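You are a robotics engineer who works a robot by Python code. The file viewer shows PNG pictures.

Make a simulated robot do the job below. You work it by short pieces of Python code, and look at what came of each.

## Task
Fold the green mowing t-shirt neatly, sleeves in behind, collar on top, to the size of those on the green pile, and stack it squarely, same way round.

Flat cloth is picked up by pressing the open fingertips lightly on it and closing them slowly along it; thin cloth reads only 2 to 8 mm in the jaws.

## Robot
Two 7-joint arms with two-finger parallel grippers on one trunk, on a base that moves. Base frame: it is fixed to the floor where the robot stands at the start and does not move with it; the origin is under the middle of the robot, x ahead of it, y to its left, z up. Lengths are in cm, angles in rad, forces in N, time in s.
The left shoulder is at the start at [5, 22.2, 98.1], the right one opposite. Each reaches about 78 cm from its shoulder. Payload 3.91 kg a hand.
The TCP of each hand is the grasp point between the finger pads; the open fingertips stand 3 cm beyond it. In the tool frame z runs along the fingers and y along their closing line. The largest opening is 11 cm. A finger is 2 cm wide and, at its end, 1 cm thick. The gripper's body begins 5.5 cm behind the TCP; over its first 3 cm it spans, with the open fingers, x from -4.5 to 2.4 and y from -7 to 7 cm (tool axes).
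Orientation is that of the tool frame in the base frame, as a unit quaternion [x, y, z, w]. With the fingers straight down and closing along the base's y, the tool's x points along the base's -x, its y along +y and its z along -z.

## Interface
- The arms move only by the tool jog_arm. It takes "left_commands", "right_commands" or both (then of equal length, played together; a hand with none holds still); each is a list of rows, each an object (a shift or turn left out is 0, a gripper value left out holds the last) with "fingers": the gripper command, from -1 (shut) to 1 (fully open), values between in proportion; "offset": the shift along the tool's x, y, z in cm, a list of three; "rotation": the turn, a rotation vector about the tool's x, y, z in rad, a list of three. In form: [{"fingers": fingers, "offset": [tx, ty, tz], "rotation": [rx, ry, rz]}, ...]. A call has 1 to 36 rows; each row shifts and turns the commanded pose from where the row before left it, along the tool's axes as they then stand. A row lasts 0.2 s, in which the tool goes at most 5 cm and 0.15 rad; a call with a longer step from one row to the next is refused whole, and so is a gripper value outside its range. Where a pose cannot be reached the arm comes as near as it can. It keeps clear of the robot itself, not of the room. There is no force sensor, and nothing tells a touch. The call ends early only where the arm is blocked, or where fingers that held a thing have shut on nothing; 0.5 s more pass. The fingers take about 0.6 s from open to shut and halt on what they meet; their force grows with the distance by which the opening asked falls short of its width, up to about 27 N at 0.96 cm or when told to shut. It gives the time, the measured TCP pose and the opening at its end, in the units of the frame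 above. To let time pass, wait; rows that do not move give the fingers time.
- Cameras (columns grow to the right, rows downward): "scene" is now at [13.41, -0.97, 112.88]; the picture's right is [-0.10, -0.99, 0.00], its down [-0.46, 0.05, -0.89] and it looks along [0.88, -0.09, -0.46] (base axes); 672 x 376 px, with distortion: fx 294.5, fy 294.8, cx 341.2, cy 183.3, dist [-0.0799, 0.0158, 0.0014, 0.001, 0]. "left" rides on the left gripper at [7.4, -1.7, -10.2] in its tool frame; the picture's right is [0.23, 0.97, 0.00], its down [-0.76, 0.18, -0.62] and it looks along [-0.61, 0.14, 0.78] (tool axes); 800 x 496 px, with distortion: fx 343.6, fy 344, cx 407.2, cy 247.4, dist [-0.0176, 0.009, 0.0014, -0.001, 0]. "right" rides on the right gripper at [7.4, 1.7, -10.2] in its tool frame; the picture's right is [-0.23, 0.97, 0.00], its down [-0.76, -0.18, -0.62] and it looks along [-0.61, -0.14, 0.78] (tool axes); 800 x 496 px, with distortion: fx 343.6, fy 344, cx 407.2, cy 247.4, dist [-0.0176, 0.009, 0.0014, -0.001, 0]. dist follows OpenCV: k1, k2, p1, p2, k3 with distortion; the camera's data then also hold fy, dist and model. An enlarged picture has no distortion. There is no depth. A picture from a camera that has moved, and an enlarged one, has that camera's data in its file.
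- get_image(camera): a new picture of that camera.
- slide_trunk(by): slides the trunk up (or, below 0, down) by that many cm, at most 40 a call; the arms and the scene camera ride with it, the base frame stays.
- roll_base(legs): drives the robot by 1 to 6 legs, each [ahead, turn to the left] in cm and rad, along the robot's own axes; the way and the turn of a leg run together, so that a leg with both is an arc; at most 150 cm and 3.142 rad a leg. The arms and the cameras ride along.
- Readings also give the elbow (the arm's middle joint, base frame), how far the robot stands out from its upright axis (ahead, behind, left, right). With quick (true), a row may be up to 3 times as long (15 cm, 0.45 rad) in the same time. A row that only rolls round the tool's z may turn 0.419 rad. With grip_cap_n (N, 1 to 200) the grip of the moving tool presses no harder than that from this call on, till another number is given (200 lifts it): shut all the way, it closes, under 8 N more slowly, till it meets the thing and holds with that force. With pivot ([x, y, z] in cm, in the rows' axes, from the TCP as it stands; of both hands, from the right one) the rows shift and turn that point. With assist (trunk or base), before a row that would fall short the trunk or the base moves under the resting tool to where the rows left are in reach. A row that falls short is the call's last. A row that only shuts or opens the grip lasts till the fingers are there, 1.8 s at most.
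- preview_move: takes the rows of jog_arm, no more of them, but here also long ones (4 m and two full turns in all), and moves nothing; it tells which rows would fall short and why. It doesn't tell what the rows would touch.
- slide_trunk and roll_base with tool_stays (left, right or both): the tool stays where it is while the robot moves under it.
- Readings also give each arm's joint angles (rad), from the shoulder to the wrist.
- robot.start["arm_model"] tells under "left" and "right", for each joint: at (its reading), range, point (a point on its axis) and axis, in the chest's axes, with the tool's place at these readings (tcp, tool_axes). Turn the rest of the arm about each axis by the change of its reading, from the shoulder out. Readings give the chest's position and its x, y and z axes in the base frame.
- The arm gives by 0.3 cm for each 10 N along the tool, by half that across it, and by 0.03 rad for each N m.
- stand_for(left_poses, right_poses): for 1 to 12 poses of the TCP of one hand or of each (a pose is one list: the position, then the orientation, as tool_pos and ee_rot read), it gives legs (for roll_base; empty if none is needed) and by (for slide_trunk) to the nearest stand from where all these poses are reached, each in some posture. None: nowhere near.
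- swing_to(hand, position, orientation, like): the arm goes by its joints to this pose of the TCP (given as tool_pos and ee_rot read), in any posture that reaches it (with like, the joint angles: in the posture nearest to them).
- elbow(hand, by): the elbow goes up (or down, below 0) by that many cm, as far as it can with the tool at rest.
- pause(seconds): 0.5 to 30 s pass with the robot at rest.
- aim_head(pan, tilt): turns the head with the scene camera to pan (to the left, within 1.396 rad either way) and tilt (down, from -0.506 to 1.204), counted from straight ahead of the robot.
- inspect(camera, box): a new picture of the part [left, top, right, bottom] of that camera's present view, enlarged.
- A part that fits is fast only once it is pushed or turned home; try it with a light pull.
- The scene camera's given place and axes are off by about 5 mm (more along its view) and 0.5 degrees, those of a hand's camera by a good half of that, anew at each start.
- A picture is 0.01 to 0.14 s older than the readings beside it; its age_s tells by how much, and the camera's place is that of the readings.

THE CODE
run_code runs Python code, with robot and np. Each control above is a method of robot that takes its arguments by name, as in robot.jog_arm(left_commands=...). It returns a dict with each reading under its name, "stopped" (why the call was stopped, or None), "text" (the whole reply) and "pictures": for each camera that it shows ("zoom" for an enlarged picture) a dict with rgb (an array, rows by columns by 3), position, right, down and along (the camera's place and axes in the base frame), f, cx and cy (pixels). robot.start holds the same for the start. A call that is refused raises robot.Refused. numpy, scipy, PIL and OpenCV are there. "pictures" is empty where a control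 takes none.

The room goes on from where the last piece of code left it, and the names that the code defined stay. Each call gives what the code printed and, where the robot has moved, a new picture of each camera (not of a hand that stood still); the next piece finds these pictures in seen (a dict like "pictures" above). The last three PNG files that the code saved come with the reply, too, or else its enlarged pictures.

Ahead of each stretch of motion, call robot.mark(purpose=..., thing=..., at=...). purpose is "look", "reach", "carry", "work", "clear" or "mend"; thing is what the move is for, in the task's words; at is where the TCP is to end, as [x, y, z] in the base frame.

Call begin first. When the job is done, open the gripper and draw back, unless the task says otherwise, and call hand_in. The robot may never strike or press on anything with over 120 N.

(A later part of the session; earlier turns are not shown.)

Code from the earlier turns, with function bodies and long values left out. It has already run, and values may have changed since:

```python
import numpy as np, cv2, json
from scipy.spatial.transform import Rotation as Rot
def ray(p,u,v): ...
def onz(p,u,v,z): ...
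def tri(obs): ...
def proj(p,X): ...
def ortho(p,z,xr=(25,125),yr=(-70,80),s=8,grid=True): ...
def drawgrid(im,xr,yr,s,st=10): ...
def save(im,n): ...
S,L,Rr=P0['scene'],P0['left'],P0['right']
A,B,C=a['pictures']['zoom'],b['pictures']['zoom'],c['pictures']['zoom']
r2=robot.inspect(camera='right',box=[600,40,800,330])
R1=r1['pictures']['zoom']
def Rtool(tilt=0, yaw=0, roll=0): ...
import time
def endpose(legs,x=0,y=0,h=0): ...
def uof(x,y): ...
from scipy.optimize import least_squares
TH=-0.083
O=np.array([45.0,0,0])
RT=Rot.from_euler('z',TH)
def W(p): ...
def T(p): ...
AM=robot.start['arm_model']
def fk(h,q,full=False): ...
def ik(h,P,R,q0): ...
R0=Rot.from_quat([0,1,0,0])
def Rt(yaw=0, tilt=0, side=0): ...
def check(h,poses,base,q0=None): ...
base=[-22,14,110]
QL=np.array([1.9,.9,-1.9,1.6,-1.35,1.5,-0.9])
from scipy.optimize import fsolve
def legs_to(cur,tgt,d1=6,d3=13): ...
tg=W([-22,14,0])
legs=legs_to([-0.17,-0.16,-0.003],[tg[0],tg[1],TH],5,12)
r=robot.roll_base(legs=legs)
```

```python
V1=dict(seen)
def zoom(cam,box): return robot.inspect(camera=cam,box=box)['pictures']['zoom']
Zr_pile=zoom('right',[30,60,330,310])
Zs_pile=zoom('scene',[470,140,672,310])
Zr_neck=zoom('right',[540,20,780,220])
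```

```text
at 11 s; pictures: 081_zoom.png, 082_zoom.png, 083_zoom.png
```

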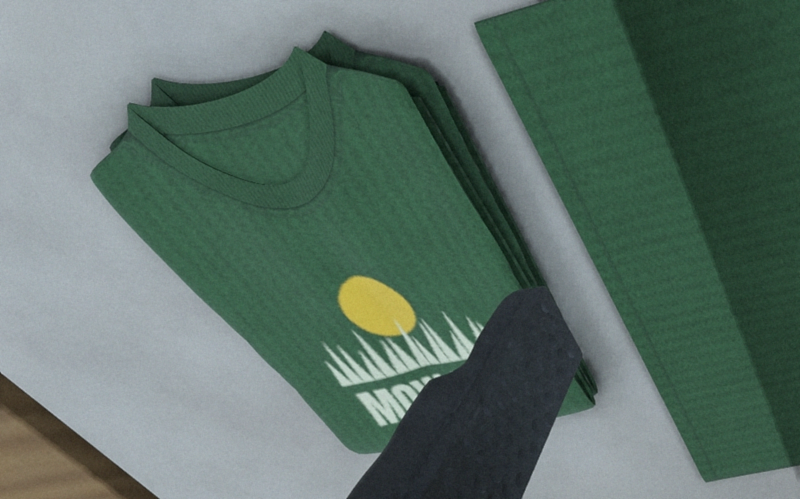

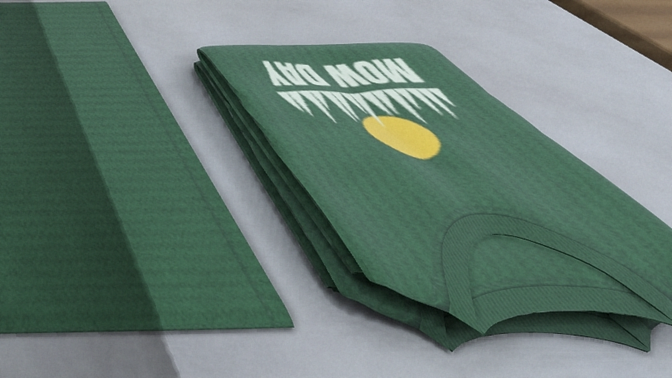

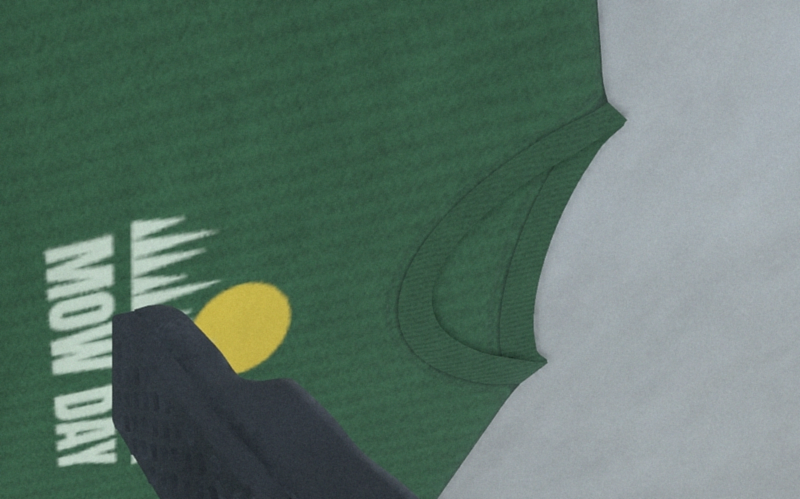

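```python
Zl_neck=zoom('left',[250,0,500,300])
Zs_neck=zoom('scene',[120,105,340,340])
Zs_hem=zoom('scene',[400,120,560,310])
```

```text
at 11 s; pictures: 084_zoom.png, 085_zoom.png, 086_zoom.png
```

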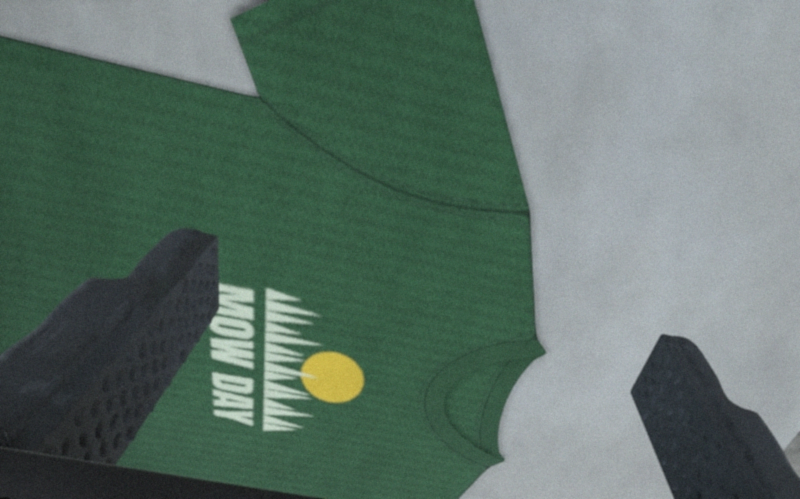

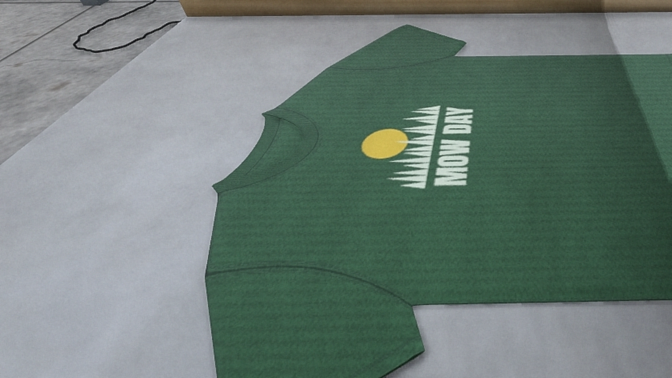

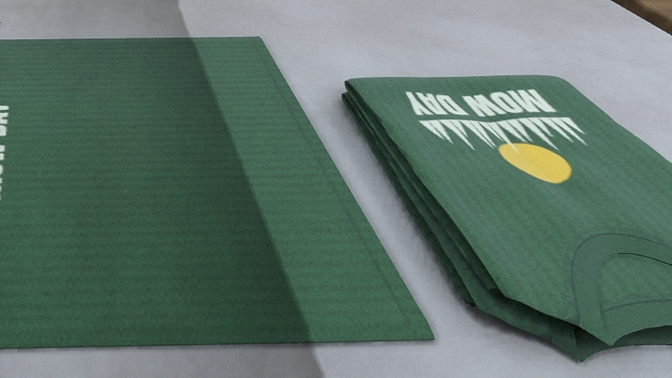

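```python
R2=r2['pictures']['zoom']
OBS={
'hemN':[('s',C,536,313),('r',R2,24,312),('r',R1,680,121),('l',L,26,208),('r',Zr_pile,475,23),('s',Zs_hem,434,339),('s',Zs_pile,293,326)],
'hemF':[('s',C,449,82),('r',Zr_pile,706,481),('s',Zs_hem,260,37)],
'slNu':[('s',B,375,273),('r',R2,519,197),('l',L,343,256),('l',Zl_neck,231,19),('s',Zs_neck,424,350)],
'armN':[('s',B,376,244),('r',R2,526,247),('l',Zl_neck,259,97),('s',Zs_neck,412,305)],
'shN':[('s',B,161,224),('l',Zl_neck,529,213),('s',Zs_neck,206,275)],
'neckN':[('s',B,196,163),('r',R2,792,368),('r',Zr_neck,627,120),('l',Zl_neck,546,351),('s',Zs_neck,212,186)],
'neckF':[('s',B,273,113),('r',Zr_neck,548,360),('l',Zl_neck,505,460),('s',Zs_neck,263,114)],
'slF':[('s',B,465,48),('s',Zs_neck,408,25)],
'armF':[('s',B,505,70),('s',Zs_neck,455,56)],
'M':[('s',B,440,162),('r',Zr_neck,44,251),('s',Zs_neck,466,185)],
'grassN':[('r',Zr_neck,132,221),('l',Zl_neck,267,288),('s',Zs_neck,425,188)],
'grassF':[('l',Zl_neck,263,431),('s',Zs_neck,439,106),('s',B,471,106)],
'p_neckR':[('s',A,520,283),('r',R1,150,183),('r',Zr_pile,129,103)],
'p_neckL':[('s',A,289,290),('r',Zr_pile,295,46),('s',Zs_pile,484,334),('s',Zs_hem,611,346)],
'p_shR':[('s',A,580,234),('r',R1,66,267),('r',Zr_pile,91,177)],
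'p_shL':[('s',A,165,245),('r',R1,572,202),('r',Zr_pile,405,86),('s',Zs_pile,368,279),('s',Zs_hem,505,296)],
'q_neckR':[('s',A,497,318),('r',R1,184,141),('r',Zr_pile,153,78),('s',Zs_pile,649,351)],
'q_neckL':[('s',A,262,319),('r',R1,459,112),('r',Zr_pile,326,31),('s',Zs_pile,450,351),('s',Zs_hem,581,362)],
'p_farL':[('s',A,69,75),('s',Zs_pile,198,50),('s',Zs_hem,346,81)],
'p_farR':[('s',A,350,71),('s',Zs_pile,428,45),('r',Zr_pile,350,450)],
'p_M':[('s',A,326,98),('s',Zs_pile,425,81)],
'p_grassR':[('s',A,339,104),('s',Zs_pile,438,88),('r',Zr_pile,343,387)],
}
CAL={k:np.zeros(6) for k in 'slr'}
def corr(p,k,cal=None):
    c=(cal or CAL)[k];M=np.stack([p['right'],p['down'],p['along']],1)
    U,_,Vt=np.linalg.svd(M);M=U@Vt
    M2=M@Rot.from_rotvec(c[3:]).as_matrix();q=dict(p)
    q['position']=np.array(p['position'])+M@c[:3];q['right'],q['down'],q['along']=M2.T
    return q
def bundle(OBS,flat):
    names=list(OBS);X0=np.array([tri([(p,u,v) for k,p,u,v in OBS[n]])[0] for n in names])
    def f(z):
        cal={k:z[6*i:6*i+6] for i,k in enumerate('slr')};zt=z[18];X=z[19:].reshape(-1,3);res=[]
        for n,x in zip(names,X):
            for k,p,u,v in OBS[n]:
                res+=list((proj(corr(p,k,cal),x)[0]-[u,v])/(p['f']*0.002))
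            if n in flat: res.append((x[2]-zt)/0.15)
        for k,sg in zip('slr',(1,.6,.6)):
            res+=list(cal[k][:3]/(0.4*sg))+list(cal[k][3:]/(0.007*sg))
        return np.array(res)
    s=least_squares(f,np.r_[np.zeros(18),80.3,X0.ravel()],loss='soft_l1')
    cov=np.linalg.inv(s.jac.T@s.jac)
    return {k:s.x[6*i:6*i+6] for i,k in enumerate('slr')},s.x[18],np.sqrt(cov[18,18]),dict(zip(names,s.x[19:].reshape(-1,3))),np.sqrt(np.mean(s.fun**2))
FLAT=[n for n in OBS if n[:2] not in('p_','q_')]
CAL,zt,sz,PTS,rms=bundle(OBS,FLAT)
print(zt,sz,rms);print({k:np.r_[v[:3],v[3:]*57.3] for k,v in CAL.items()})
for n,x in PTS.items(): print(n,T(x))
```

```text
80.50081621535463 0.2027156511566147 2.1099403485333545
{'s': array([ 0.35, -0.13, -0.26,  0.06,  0.27,  0.26]), 'l': array([ 0.01,  0.04,  0.33, -0.07,  0.26, -0.13]), 'r': array([ 0.07, -0.07, -0.05, -0.02,  0.26,  0.06])}
hemN [ 15.12 -17.69  80.44]
hemF [ 64.7  -18.02  80.5 ]
slNu [10.49 21.86 80.57]
armN [15.09 23.74 80.44]
shN [19.1  46.54 80.48]
neckN [32.32 52.42 80.46]
neckF [47.75 52.35 80.48]
slF [78.35 34.38 80.5 ]
armF [65.04 23.49 80.53]
M [31.62 19.31 80.5 ]
grassN [31.11 24.61 80.54]
grassF [49.05 24.57 80.59]
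p_neckR [ 13.45 -44.47  82.39]
p_neckL [ 13.12 -29.84  82.36]
p_shR [ 17.16 -50.65  83.68]
p_shL [ 17.23 -23.45  83.3 ]
q_neckR [ 12.5  -43.07  80.46]
q_neckL [ 12.95 -28.49  80.32]
p_farL [ 48.34 -23.41  83.45]
p_farR [ 47.69 -50.39  83.91]
p_M [ 41.35 -45.21  83.7 ]
p_grassR [ 40.23 -45.88  83.58]
at 11 s; pictures: none, as the robot has not moved
```

```python
from scipy.interpolate import CubicSpline, PchipInterpolator
from scipy.spatial.transform import Slerp
ST={};CMD={};GAP={'left':11.,'right':11.}
def upd(r,reset=()):
    ST.update({k:v for k,v in r.items() if k not in('pictures','text')})
    for h in reset: CMD[h]=meas(h)
    return r
def meas(h): return T(ST[h+'_tool_pos']),RT.inv()*Rot.from_quat(ST[h+'_ee_rot'])
def g2f(g): return float(np.clip(g/5.5-1,-1,1))
def rows_from(h,seq,start=None):
    p,R=start or CMD[h];rows=[]
    for p2,R2,g in seq:
        d={'offset':[float(x) for x in R.inv().apply(np.array(p2)-p)],'rotation':[float(x) for x in (R.inv()*R2).as_rotvec()]}
        if g is not None: d['fingers']=g2f(g)
        rows.append(d);p,R=np.array(p2,float),R2
    return rows
def ease(n,a=0.25):
    t=(np.arange(n)+.5)/n;v=np.minimum(1,np.minimum(t,1-t)/a);v=np.sin(v*np.pi/2);return np.cumsum(v)/v.sum()
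def path(h,wps,n,gap=None,knots=None,a=0.25,start=None):
    p0,Rs=start or CMD[h];P=np.array([p0]+[w[0] for w in wps],float);Rl=[Rs]+[w[1] for w in wps]
    if knots is None:
        d=np.linalg.norm(np.diff(P,axis=0),axis=1)+np.array([20*(Rl[i].inv()*Rl[i+1]).magnitude() for i in range(len(wps))])+1e-6
        knots=np.r_[0,np.cumsum(d)]/d.sum()
    s=np.clip(ease(n,a),0,1);pp=PchipInterpolator(knots,P)(s);RR=Slerp(knots,Rot.concatenate(Rl))(np.clip(s,0,knots[-1]))
    return [(pp[i],RR[i],None if gap is None else GAP[h]+(gap-GAP[h])*min(1,s[i]*1.3)) for i in range(n)]
def report():
    for h in('left','right'):
        p,R=meas(h);print(h,'at',p,'cmd',CMD[h][0],'rot err %.3f'%(R.inv()*CMD[h][1]).magnitude(),'gap',ST[h+'_finger_gap'],'q',np.array(ST[h+'_joint angles']))
    print('t',ST['clock'],'chest',T(ST['chest position']),'stopped',ST['stopped'])
def go(left=None,right=None,preview=False,**kw):
    a={}
    if left: a['left_commands']=rows_from('left',left)
    if right: a['right_commands']=rows_from('right',right)
    if preview:
        print(robot.preview_move(**a)['text']);return
    r=robot.jog_arm(**a,**kw);upd(r)
    for h,sq in(('left',left),('right',right)):
        if sq:
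            CMD[h]=(np.array(sq[-1][0],float),sq[-1][1])
            gs=[x[2] for x in sq if x[2] is not None]
            if gs: GAP[h]=gs[-1]
    if r['stopped']: print(r['text'])
    report();return r
upd(r,('left','right'))
YL,YR=np.pi/2,-np.pi/2
UF,VL,VR=26.1,46.5,-15.7
robot.mark(purpose='reach',thing='green mowing t-shirt, shoulder on the near fold line',at=list(W([UF,VL,83.4])))
r=robot.swing_to(hand='left',position=list(W([UF,VL,96])),orientation=list((RT*Rt(YL)).as_quat()),like=[1.86,0.99,-1.84,1.58,-1.42,1.54,-1.01])
upd(r,('left',));print(r['text'])
sl=path('left',[([UF,VL,89],Rt(YL))],20,gap=5.0)
sr=path('right',[([UF,VR+1,100],Rt(YR*0.85)),([UF,VR,89],Rt(YR))],20,gap=5.0)
go(sl,sr,preview=True)
```

```text
clock: 15.6
left_tool_pos: [74.86, 44.18, 95.99]
left_ee_rot: [-0.678, 0.735, 0.0, -0.001]
left_finger_gap: 11.0
left_joint angles: [1.847, 1.018, -1.792, 1.588, -1.424, 1.583, -0.998]
left_elbow: [50.8, 60.2, 114.3]
right_tool_pos: [63.29, 4.62, 124.38]
right_ee_rot: [0.052, 0.999, 0.0, 0.0]
right_finger_gap: 11.0
right_joint angles: [2.698, 0.183, -2.213, 1.22, -0.468, 1.759, -2.379]
right_elbow: [40.6, -11.8, 136.2]
trunk travel left (down, up): [-34.3, 14.0]
robot x, y, heading: [24.42, 15.81, -0.099]
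stands out: [54.0, 29.0, 53.0, 33.0]
chest position: [24.56, 16.03, 110.05]
chest axes: [[0.9951, -0.0992, 0.0], [0.0992, 0.9951, 0.0], [0.0, 0.0, 1.0]]
head pan, tilt: [0.0, 0.681]
every row is in reach
at 16 s; pictures: scene, left
```

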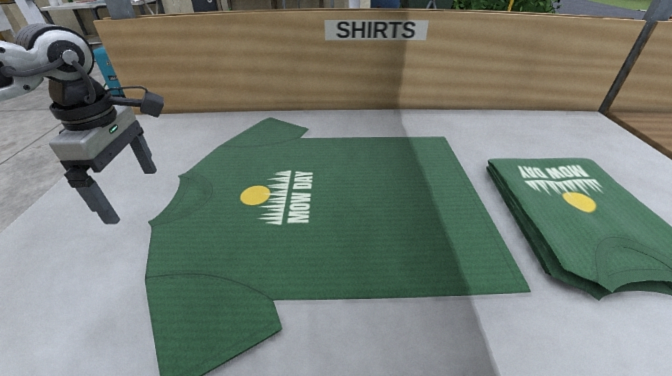

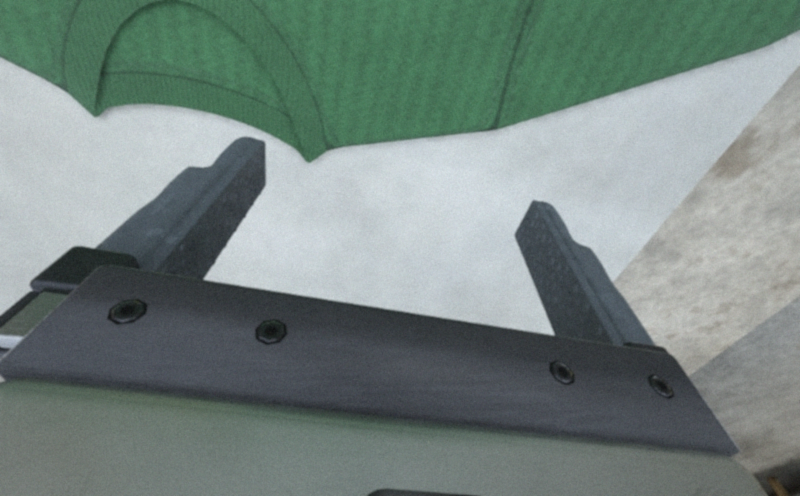

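```python
V2=dict(seen)
sl=path('left',[([UF,VL,86],Rt(YL))],20,gap=5.0)
sr=path('right',[([UF,VR+1,100],Rt(YR*0.85)),([UF,VR,86],Rt(YR))],20,gap=5.0)
robot.mark(purpose='reach',thing='green mowing t-shirt, shoulder and hem on the near fold line',at=list(W([UF,VR,83.4])))
r=go(sl,sr)
```

```text
left at [26.11 46.51 85.97] cmd [26.1 46.5 86. ] rot err 0.002 gap 4.88 q [ 1.66  1.01 -1.86  1.58 -1.52  1.36 -0.99]
right at [ 26.13 -15.74  86.03] cmd [ 26.1 -15.7  86. ] rot err 0.002 gap 4.92 q [ 1.84  0.86 -2.13  1.57 -1.39  1.22 -0.96]
t 20.1 chest [-21.7   14.29 110.09] stopped None
at 20 s; pictures: scene, right, left
```

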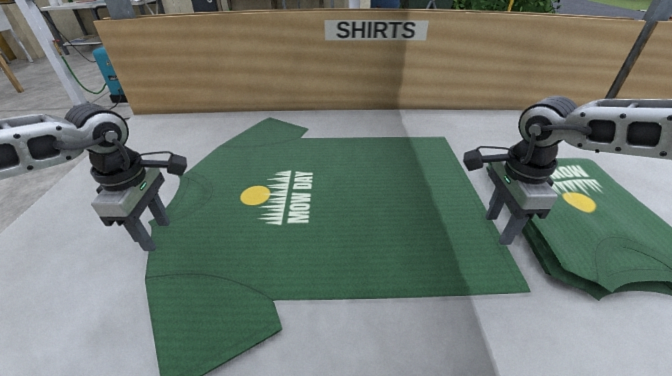

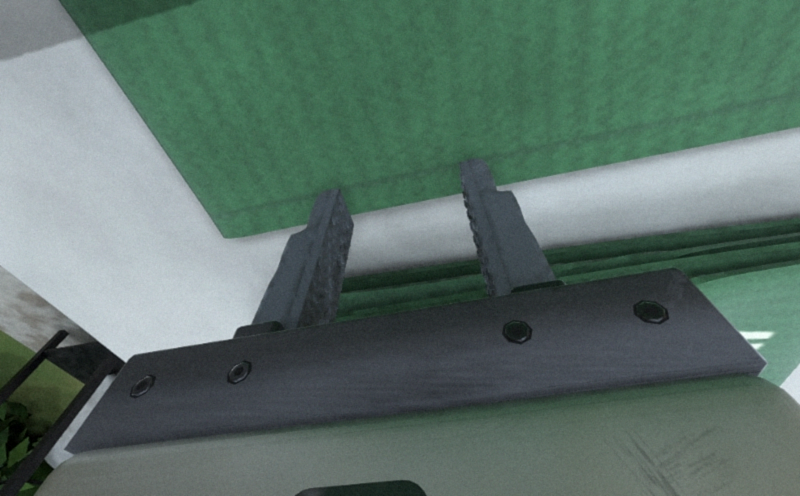

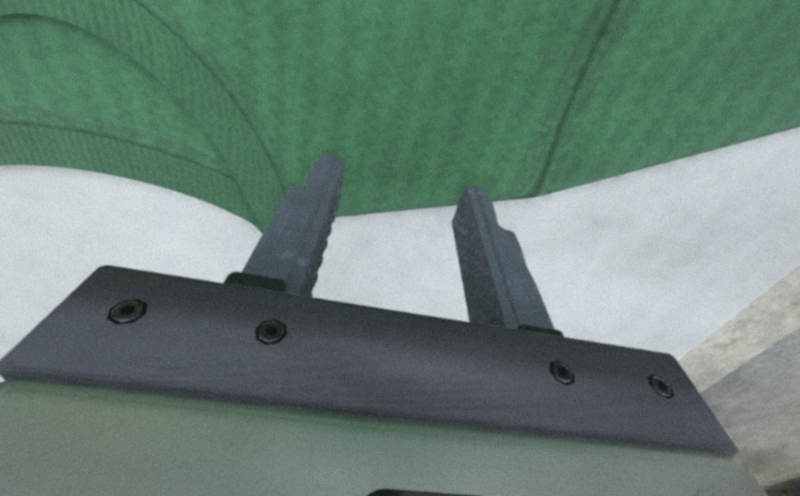

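```python
V3=dict(seen)
OBS['hemN'].append(('r',V3['right'],224,238))
OBS['shN']+= [('l',V3['left'],533,196),('l',V2['left'],494,129)]
OBS['neckN'].append(('l',V2['left'],310,162));OBS['neckF'].append(('l',V2['left'],96,116))
CAL,zt,sz,PTS,rms=bundle(OBS,FLAT)
print(zt,sz,rms);print({k:np.r_[v[:3],v[3:]*57.3] for k,v in CAL.items()})
for n,x in PTS.items(): print(n,T(x))
def at(p,k,u,v,z): return T(onz(corr(p,k),u,v,z))
print(at(V3['right'],'r',410,201,zt),at(V3['right'],'r',600,165,zt),at(V3['left'],'l',400,209,zt),at(V3['left'],'l',450,204,zt))
for h,k in(('left','l'),('right','r')):
    p,R=meas(h)
    print(h,proj(corr(V3[h],k),[W(p+R.apply([x,y,3])) for y in(-2.45,2.45) for x in(-1,1)]))
```

```text
80.48603653916093 0.19231035970278185 2.0649149148117947
{'s': array([ 0.22, -0.2 , -0.22,  0.04,  0.27,  0.26]), 'l': array([ 0.11,  0.13,  0.36, -0.08,  0.29, -0.1 ]), 'r': array([ 0.18, -0.02, -0.04, -0.02,  0.28,  0.08])}
hemN [ 15.2  -17.58  80.42]
hemF [ 64.8  -17.91  80.48]
slNu [10.57 22.   80.57]
armN [15.17 23.89 80.44]
shN [19.2  46.71 80.45]
neckN [32.44 52.61 80.44]
neckF [47.91 52.52 80.46]
slF [78.44 34.51 80.48]
armF [65.13 23.62 80.51]
M [31.71 19.44 80.49]
grassN [31.21 24.74 80.52]
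grassF [49.15 24.71 80.58]
p_neckR [ 13.52 -44.35  82.4 ]
p_neckL [ 13.19 -29.72  82.37]
p_shR [ 17.23 -50.53  83.69]
p_shL [ 17.31 -23.34  83.3 ]
q_neckR [ 12.57 -42.96  80.47]
q_neckL [ 13.02 -28.37  80.32]
p_farL [ 48.4  -23.28  83.46]
p_farR [ 47.76 -50.26  83.92]
p_M [ 41.42 -45.08  83.71]
p_grassR [ 40.3  -45.76  83.59]
[ 26.17 -17.61  80.49] [ 35.83 -17.74  80.49] [25.78 49.04 80.49] [23.28 48.13 80.49]
left [[344.89 197.92]
 [350.9  155.76]
 [451.94 219.27]
 [466.51 180.94]]
right [[354.65 224.03]
 [339.81 186.81]
 [459.14 203.06]
 [452.48 162.32]]
at 20 s; pictures: none, as the robot has not moved
```

```python
UF,VL,VR=26.2,46.5,-15.6
r=go(path('left',[([UF,VL,83.1],Rt(YL))],7,a=.5),path('right',[([UF,VR,83.1],Rt(YR))],7,a=.5))
```

```text
left at [26.2  46.46 83.26] cmd [26.2 46.5 83.1] rot err 0.003 gap 4.88 q [ 1.6   0.99 -1.87  1.56 -1.55  1.29 -0.99]
right at [ 26.21 -15.66  83.25] cmd [ 26.2 -15.6  83.1] rot err 0.004 gap 4.92 q [ 1.77  0.84 -2.14  1.55 -1.42  1.16 -0.95]
t 21.8 chest [-21.74  14.28 110.1 ] stopped None
at 22 s; pictures: scene, right, left
```

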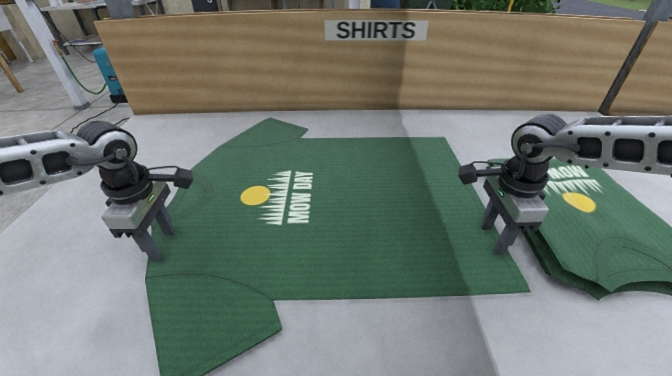

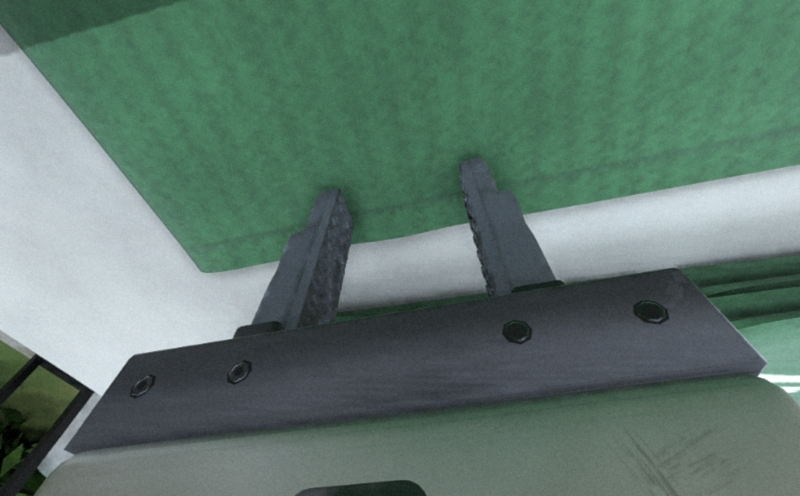

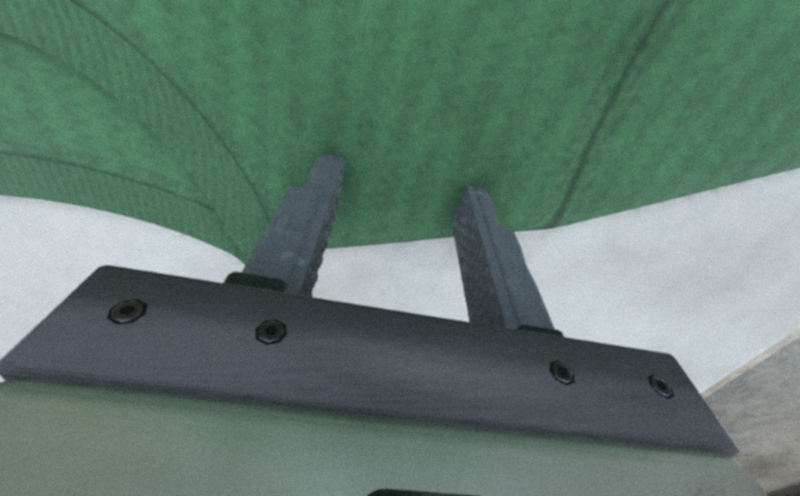

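```python
def hold(h,gaps): return [(CMD[h][0].copy(),CMD[h][1],g) for g in gaps]
gs=[4.55,4.1,3.65,3.2,2.75,2.3,1.85,1.4,0,0,0]
robot.mark(purpose='work',thing='pinch the green mowing t-shirt at shoulder and hem',at=list(W([UF,VR,83.2])))
r=go(hold('left',gs),hold('right',gs))
```

```text
left at [26.22 46.47 83.27] cmd [26.2 46.5 83.1] rot err 0.004 gap 0.48 q [ 1.6   0.99 -1.87  1.56 -1.55  1.29 -0.99]
right at [ 26.2  -15.6   83.25] cmd [ 26.2 -15.6  83.1] rot err 0.006 gap 0.58 q [ 1.77  0.84 -2.13  1.55 -1.42  1.17 -0.95]
t 31.0 chest [-21.74  14.28 110.09] stopped None
at 31 s; pictures: scene, right, left
```

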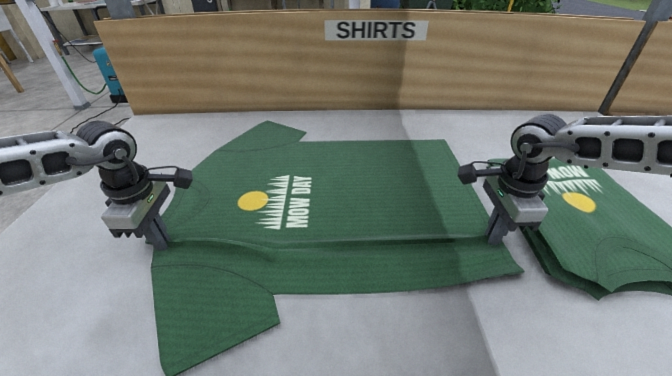

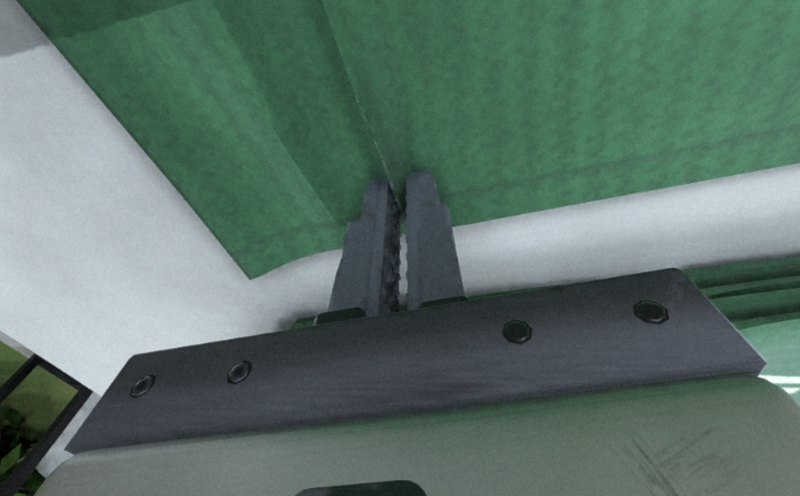

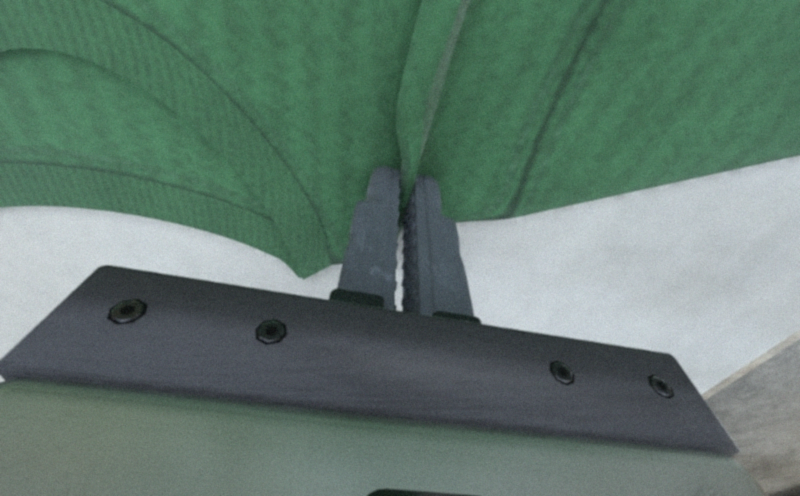

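```python
robot.mark(purpose='work',thing='lift the green mowing t-shirt by its fold line',at=list(W([24,VR,110])))
def both(wps,n,**kw):
    # wps: (u,z,tilt)
    return (path('left',[([u,VL,z],Rt(YL,t)) for u,z,t in wps],n,**kw),path('right',[([u,VR,z],Rt(YR,t)) for u,z,t in wps],n,**kw))
r=go(*both([(26.2,92,0.0),(24,110,0.2)],18))
```

```text
left at [ 23.99  46.45 110.04] cmd [ 24.   46.5 110. ] rot err 0.006 gap 0.44 q [ 2.09  1.07 -1.63  1.67 -1.4   1.77 -0.95]
right at [ 24.06 -15.62 110.06] cmd [ 24.  -15.6 110. ] rot err 0.004 gap 0.56 q [ 2.3   0.95 -1.93  1.66 -1.26  1.62 -0.93]
t 35.1 chest [-21.69  14.28 110.06] stopped None
at 35 s; pictures: scene, right, left
```

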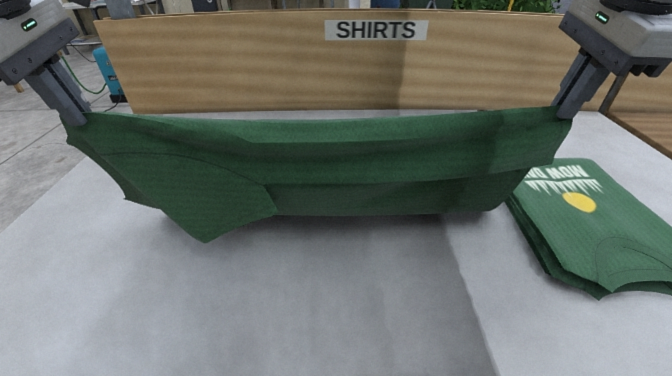

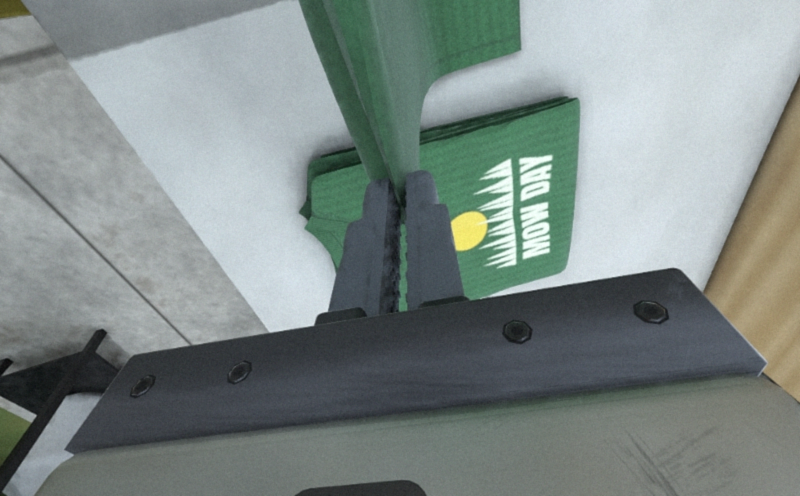

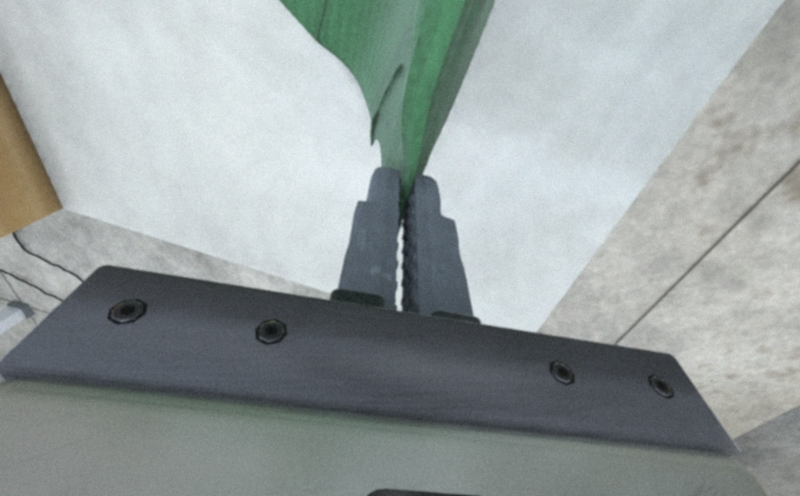

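```python
V4=dict(seen)
def onu(p,k,x,y,u):
    o,d=ray(corr(p,k),x,y);o=T(o);d=RT.inv().apply(d);return o+d*(u-o[0])/d[0]
for n,x,y in [('sleeve tip',205,243),('underarm',277,212),('armpit',270,185),('hem corner',553,163),('top mid',330,119),('side mid',400,183),('sh',67,141),('bottom',400,213)]:
    print(n,onu(V4['scene'],'s',x,y,23.5))
print(at(V4['right'],'r',521,50,80.5),at(V4['right'],'r',440,78,80.5))
z1=zoom('scene',[40,90,300,260]);z2=zoom('scene',[430,80,630,230]);z3=zoom('right',[280,0,540,240])
```

```text
sleeve tip [23.5  36.31 84.49]
underarm [23.5  22.93 91.63]
armpit [23.5  23.18 96.97]
hem corner [ 23.5  -16.99 100.23]
top mid [ 23.5   14.43 107.07]
side mid [23.5   4.7  96.97]
sh [ 23.5   49.11 104.99]
bottom [23.5   3.94 90.96]
[ 43.24 -17.31  80.5 ] [ 33.75 -17.72  80.5 ]
at 36 s; pictures: 098_zoom.png, 099_zoom.png, 100_zoom.png
```

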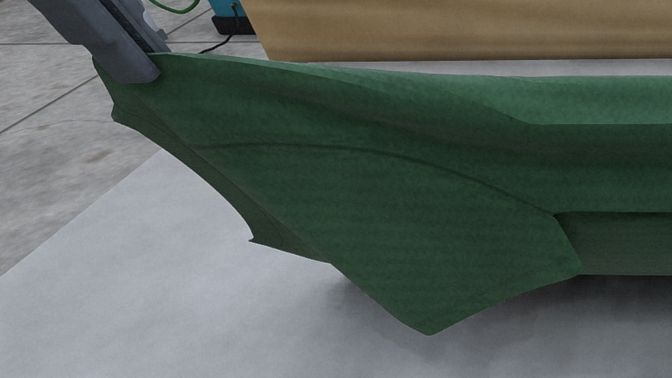

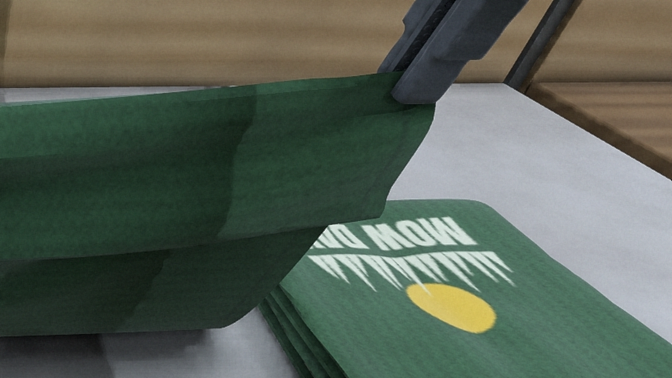

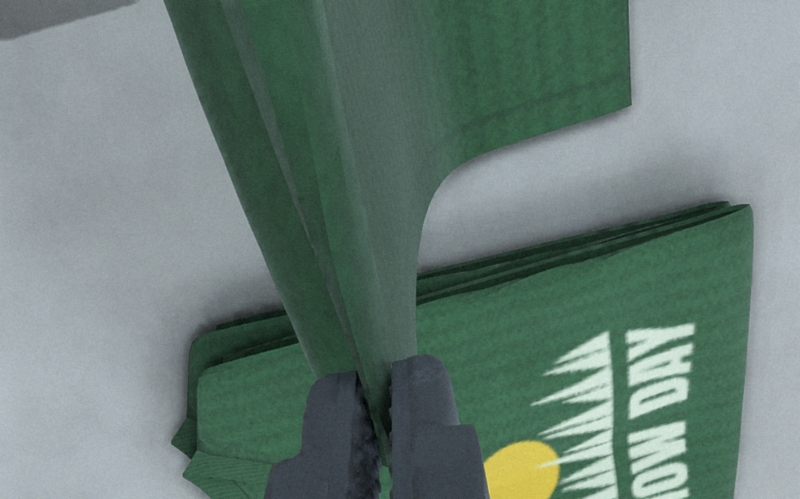

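```python
sl,sr=both([(20,124,0.45),(15,137,0.75)],18)
go(sl,sr,preview=True)
```

```text
every row is in reach
at 36 s; pictures: scene
```

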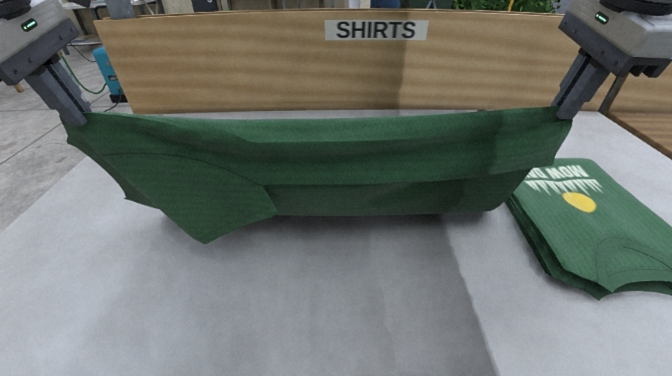

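```python
robot.mark(purpose='work',thing='hang the green mowing t-shirt from its fold line',at=list(W([15,VR,137])))
r=go(sl,sr)
```

```text
left at [ 15.01  46.38 137.02] cmd [ 15.   46.5 137. ] rot err 0.008 gap 0.44 q [ 2.64  0.95 -1.45  1.48 -1.42  1.97 -0.99]
right at [ 15.   -15.63 137.07] cmd [ 15.  -15.6 137. ] rot err 0.004 gap 0.56 q [ 2.79  0.89 -1.7   1.49 -1.28  1.82 -0.96]
t 40.3 chest [-21.7   14.28 110.05] stopped None
at 40 s; pictures: scene, right, left
```

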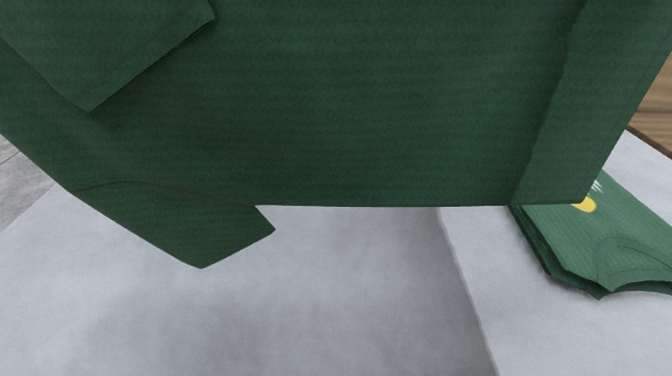

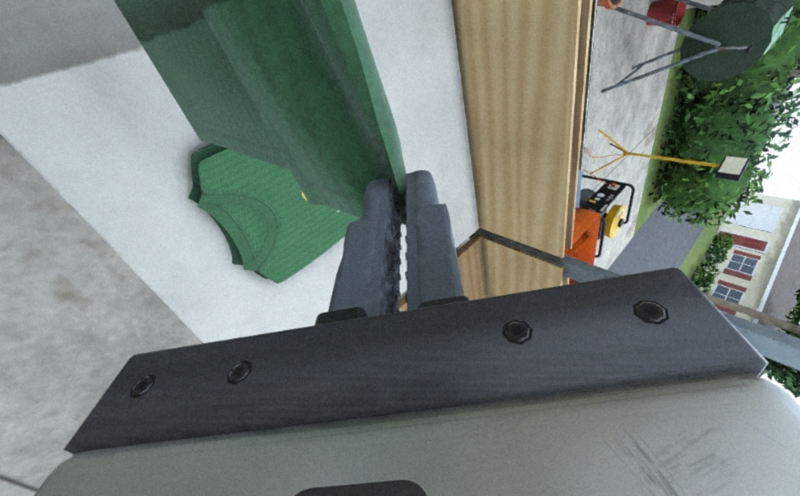

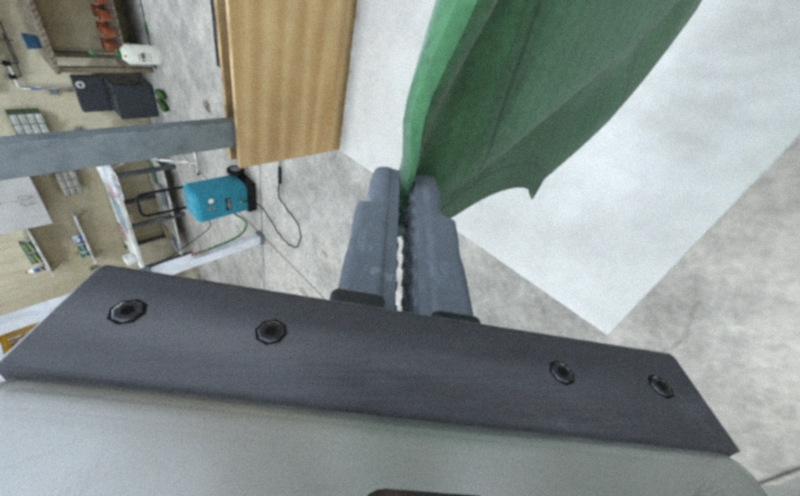

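```python
V5=dict(seen)
for u in (16,17.5,19):
  print(u)
  for n,x,y in [('far tip',200,268),('far underarm',275,230),('far armpit',254,205),('hem corner',585,202),('far sh',72,192),('near tip',90,111),('near underarm',215,18)]:
    print('  ',n,onu(V5['scene'],'s',x,y,u))
print(at(V5['scene'],'s',200,268,80.3))
```

```text
16
   far tip [16.   33.54 87.95]
   far underarm [16.   21.52 95.82]
   far armpit [ 16.    23.34 100.11]
   hem corner [ 16.   -17.02  99.59]
   far sh [ 16.    44.4  102.51]
   near tip [ 16.    36.76 112.31]
   near underarm [ 16.    22.89 119.53]
17.5
   far tip [17.5  34.73 85.82]
   far underarm [17.5  21.98 94.17]
   far armpit [17.5  23.91 98.72]
   hem corner [ 17.5  -18.88  98.17]
   far sh [ 17.5   46.24 101.26]
   near tip [ 17.5   38.14 111.65]
   near underarm [ 17.5   23.44 119.31]
19
   far tip [19.   35.92 83.69]
   far underarm [19.   22.45 92.52]
   far armpit [19.   24.48 97.32]
   hem corner [ 19.   -20.74  96.74]
   far sh [ 19.    48.08 100.01]
   near tip [ 19.    39.52 110.99]
   near underarm [ 19.    23.99 119.08]
[21.39 37.81 80.3 ]
at 40 s; pictures: none, as the robot has not moved
```

```python
def onv(p,k,x,y,v):
    o,d=ray(corr(p,k),x,y);o=T(o);d=RT.inv().apply(d);return o+d*(v-o[1])/d[1]
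pts=[(631,104),(560,122),(500,141),(462,161),(440,185),(426,220),(419,260),(417,310),(416,350)]
for x,y in pts: print(onv(z3,'r',x,y,-17.4),onv(z3,'r',x,y,-17.8))
import os,shutil
print(os.cpu_count(),shutil.which('gcc'),shutil.which('cc'))
try:
    import numba;print('numba')
except Exception as e: print(e)
```

```text
[ 43.58 -17.4   79.83] [ 44.44 -17.8   78.05]
[ 39.82 -17.4   79.1 ] [ 40.52 -17.8   77.3 ]
[ 36.29 -17.4   79.32] [ 36.84 -17.8   77.52]
[ 33.6  -17.4   81.11] [ 34.03 -17.8   79.39]
[ 31.54 -17.4   84.37] [ 31.88 -17.8   82.79]
[ 29.66 -17.4   89.13] [ 29.91 -17.8   87.76]
[ 28.26 -17.4   93.72] [ 28.45 -17.8   92.55]
[ 27.11 -17.4   98.26] [ 27.25 -17.8   97.29]
[ 26.41 -17.4  101.11] [ 26.52 -17.8  100.27]
2 None None
No module named 'numba'
at 40 s; pictures: none, as the robot has not moved
```

```python
def sim(L,X0,hand,lb,mu,l=1.3,sub=0.5,keep=None):
    # chain from the jaws (node 0) to the free edge; hand: list of (u,z of fingertip above table, tilt)
    N=len(X0);l=L/(N-1);x=X0.copy();B=lb**3
    D=np.zeros((N-2,N))
    for i in range(N-2): D[i,i:i+3]=[1,-2,1]
    Hb=np.kron(D.T@D*B/l**3,np.eye(2));ks=4000.;kc=400.;m=l;eps=0.01
    hand=np.array(hand,float);d=np.r_[0,np.cumsum(np.linalg.norm(np.diff(hand[:,:2],axis=0),axis=1)+1e-6)]
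    out=[];Nn=np.maximum(0,-x[:,1])*kc;idx=np.arange(N-1)
    for s in np.r_[np.arange(0,d[-1],sub),[d[-1]]*4]:
        u,z,t=[np.interp(s,d,hand[:,j]) for j in range(3)];f=np.array([np.sin(t),-np.cos(t)])
        xp=x.copy();sh=np.array([u,z])-f*l-x[0];x[0]+=sh;x[1]=[u,z]
        def E(x):
            e=np.linalg.norm(np.diff(x,axis=0),axis=1);v=x.ravel();du=x[:,0]-xp[:,0]
            return .5*ks*((e-l)**2).sum()+.5*v@Hb@v+m*x[:,1].sum()+.5*kc*(np.minimum(x[:,1],0)**2).sum()+(mu*Nn*np.sqrt(du**2+eps**2)).sum()+.5*.02*((x-xp)**2).sum()
        for it in range(40):
            e=np.diff(x,axis=0);n=np.linalg.norm(e,axis=1);tt=e/n[:,None];F=ks*(n-l)
            g=(Hb@x.ravel()).reshape(N,2)+.02*(x-xp);g[1:]+=F[:,None]*tt;g[:-1]-=F[:,None]*tt;g[:,1]+=m+kc*np.minimum(x[:,1],0)
            du=x[:,0]-xp[:,0];q=np.sqrt(du**2+eps**2);g[:,0]+=mu*Nn*du/q
            K=ks*tt[:,:,None]*tt[:,None,:]+(np.maximum(F,0)/n)[:,None,None]*(np.eye(2)-tt[:,:,None]*tt[:,None,:])
            H=Hb.copy().reshape(N,2,N,2)
            H[idx,:,idx,:]+=K;H[idx+1,:,idx+1,:]+=K;H[idx,:,idx+1,:]-=K;H[idx+1,:,idx,:]-=K
            H=H.reshape(2*N,2*N);dg=np.stack([mu*Nn/q+.02,kc*(x[:,1]<0)+.02],1).ravel();H[np.diag_indices(2*N)]+=dg
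            dx=np.zeros(2*N);dx[4:]=-np.linalg.solve(H[4:,4:],g.ravel()[4:]);dx=dx.reshape(N,2)
            a=1;E0=E(x)
            while E(x+a*dx)>E0 and a>1e-3:a*=.5
            x=x+a*dx
            if it in(10,20,30): Nn=.5*Nn+.5*np.maximum(0,-x[:,1])*kc
            if np.abs(dx).max()<2e-3:break
        Nn=np.maximum(0,-x[:,1])*kc;out.append(x.copy())
    return out
def plot(curves,name,xr=(-5,60),zr=(-2,58),s=9,pts=None):
    ims=[]
    for cs in curves:
        im=np.full((int((zr[1]-zr[0])*s),int((xr[1]-xr[0])*s),3),255,np.uint8)
        tf=lambda c:np.stack([(c[:,0]-xr[0])*s,(zr[1]-c[:,1])*s],1).astype(np.int32)
        for g in range(0,70,10):
            cv2.polylines(im,[tf(np.array([[g,zr[0]],[g,zr[1]]]))],0,(220,220,220));cv2.polylines(im,[tf(np.array([[xr[0],g],[xr[1],g]]))],0,(220,220,220))
        for i,c in enumerate(cs): cv2.polylines(im,[tf(c)],0,[(200,0,0),(0,140,0),(0,0,200),(0,0,0),(200,120,0)][i%5],1,cv2.LINE_AA)
        if pts is not None:
            for q in tf(np.array(pts)): cv2.circle(im,tuple(int(v) for v in q),3,(0,0,0),-1)
        ims.append(im)
    save(np.hstack(ims),name)
t0=time.time();cs=[]
for lb,mu in((2,.5),(3,.5),(4,.5),(3,.9),(2,.9)):
    L=38.4;N=30;l=L/(N-1);X0=np.array([[26.2,l+1],[26.2,1]]+[[26.2+l*i*.99,0] for i in range(1,N-1)])
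    o=sim(L,X0,[(26.2,1,0),(26.2,9,0),(24.6,26.8,.2)],lb,mu);cs.append(o[-1]);print(lb,mu,o[-1][-1],time.time()-t0)
plot([cs],'p.png',xr=(15,55),zr=(-2,30),s=15,pts=[(26.4,20.8),(27.1,18),(28.3,13.4),(29.7,8.8),(31.5,4.1),(33.6,.8),(36.3,0),(43.3,0)])
```

```text
2 0.5 [42. -0.] 0.2828097343444824
3 0.5 [42.28 -0.  ] 0.5955493450164795
4 0.5 [42.6 -0. ] 1.0593130588531494
3 0.9 [43.61 -0.  ] 1.564018964767456
2 0.9 [43.43 -0.  ] 1.9822778701782227
at 40 s; pictures: p.png
```

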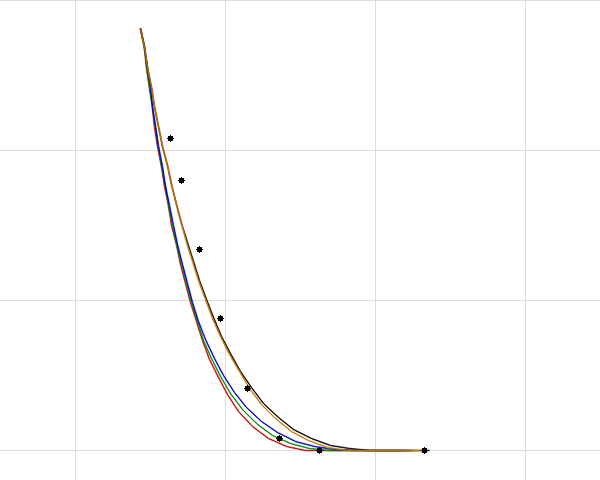

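```python
def hang(L,u,z,t,l=1.3):
    N=int(round(L/l))+1;l=L/(N-1);f=np.array([np.sin(t),-np.cos(t)])
    return np.array([np.array([u,z])-f*l]+[[u,z-l*i] for i in range(N-1)])
def trial(hp,lb,mu,show=True,marks=None):
    res=[];hp=np.array(hp,float);d=np.r_[0,np.cumsum(np.linalg.norm(np.diff(hp[:,:2],axis=0),axis=1))]
    for L in(52.3,38.6,24.4):
        o=sim(L,hang(L,*hp[0]),hp,lb,mu);ii=[min(len(o)-1,int(x/.5)) for x in d[1:-1]]+[len(o)-1]
        res.append([o[i] for i in ii]);x=o[-1]
        print('lb',lb,'mu',mu,'L',L,'max u %.1f'%x[:,0].max(),'edge %.1f'%x[-1,0],'apex',x[0],'loop h %.1f'%x[x[:,0]>x[:,0].max()-8,1].max())
    return res
HP=[(17,54.5,.75),(20,51,.72),(33,39.5,.55),(46,28.5,.45),(40,25,.35),(30,15,.35),(17,3,.45)]
t0=time.time()
plot(trial(HP,2,.7),'p1.png',xr=(10,55),s=8)
plot(trial(HP,3.5,.7),'p2.png',xr=(10,55),s=8);print(time.time()-t0)
```

```text
lb 2 mu 0.7 L 52.3 max u 41.4 edge 15.3 apex [16.43  4.18] loop h -0.0
lb 2 mu 0.7 L 38.6 max u 42.2 edge 30.6 apex [16.44  4.16] loop h -0.0
lb 2 mu 0.7 L 24.4 max u 38.5 edge 38.5 apex [16.44  4.16] loop h -0.0
lb 3.5 mu 0.7 L 52.3 max u 42.0 edge 18.9 apex [16.43  4.18] loop h 2.8
lb 3.5 mu 0.7 L 38.6 max u 42.8 edge 34.3 apex [16.44  4.16] loop h 2.8
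lb 3.5 mu 0.7 L 24.4 max u 39.3 edge 39.3 apex [16.44  4.16] loop h -0.0
1.9973211288452148
at 40 s; pictures: p1.png, p2.png
```

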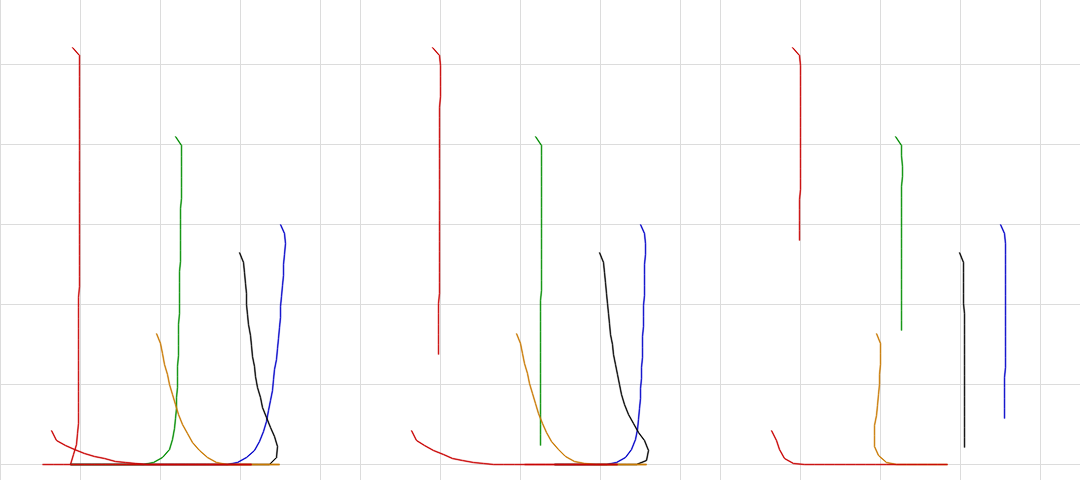

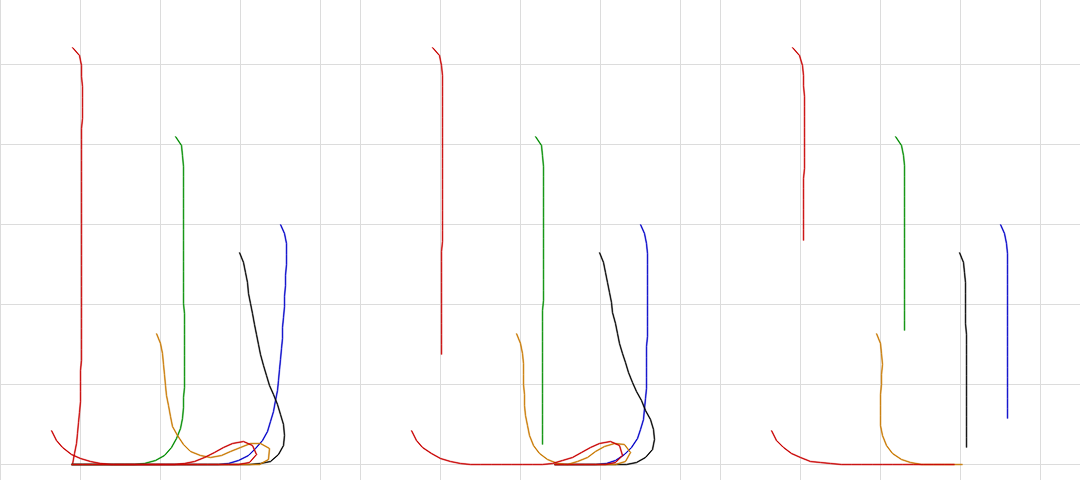

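```python
ZT=80.25
def tipw(u,h,t): return (u-3*np.sin(t),ZT+h+3*np.cos(t),t)
wp=[tipw(17.6,51.8,.72),tipw(22,47.6,.66),tipw(34,38,.52),tipw(45,29,.45)]
sl,sr=both(wp,24,a=.2)
pv=robot.preview_move(left_commands=rows_from('left',sl),right_commands=rows_from('right',sr))['text'];print(pv)
if 'every row is in reach' in pv:
    robot.mark(purpose='work',thing='fold the green mowing t-shirt: lay the far sleeve and side on the table',at=list(W([wp[-1][0],VR,wp[-1][1]])))
    r=go(sl,sr)
```

```text
every row is in reach
left at [ 43.61  46.5  112.  ] cmd [ 43.7   46.5  111.95] rot err 0.008 gap 0.42 q [ 1.97  0.56 -1.69  0.76 -1.51  1.44 -1.37]
right at [ 43.68 -15.54 111.96] cmd [ 43.7  -15.6  111.95] rot err 0.008 gap 0.54 q [ 2.01  0.47 -1.84  0.73 -1.36  1.37 -1.35]
t 46.6 chest [-21.69  14.28 110.14] stopped None
at 47 s; pictures: scene, right, left
```

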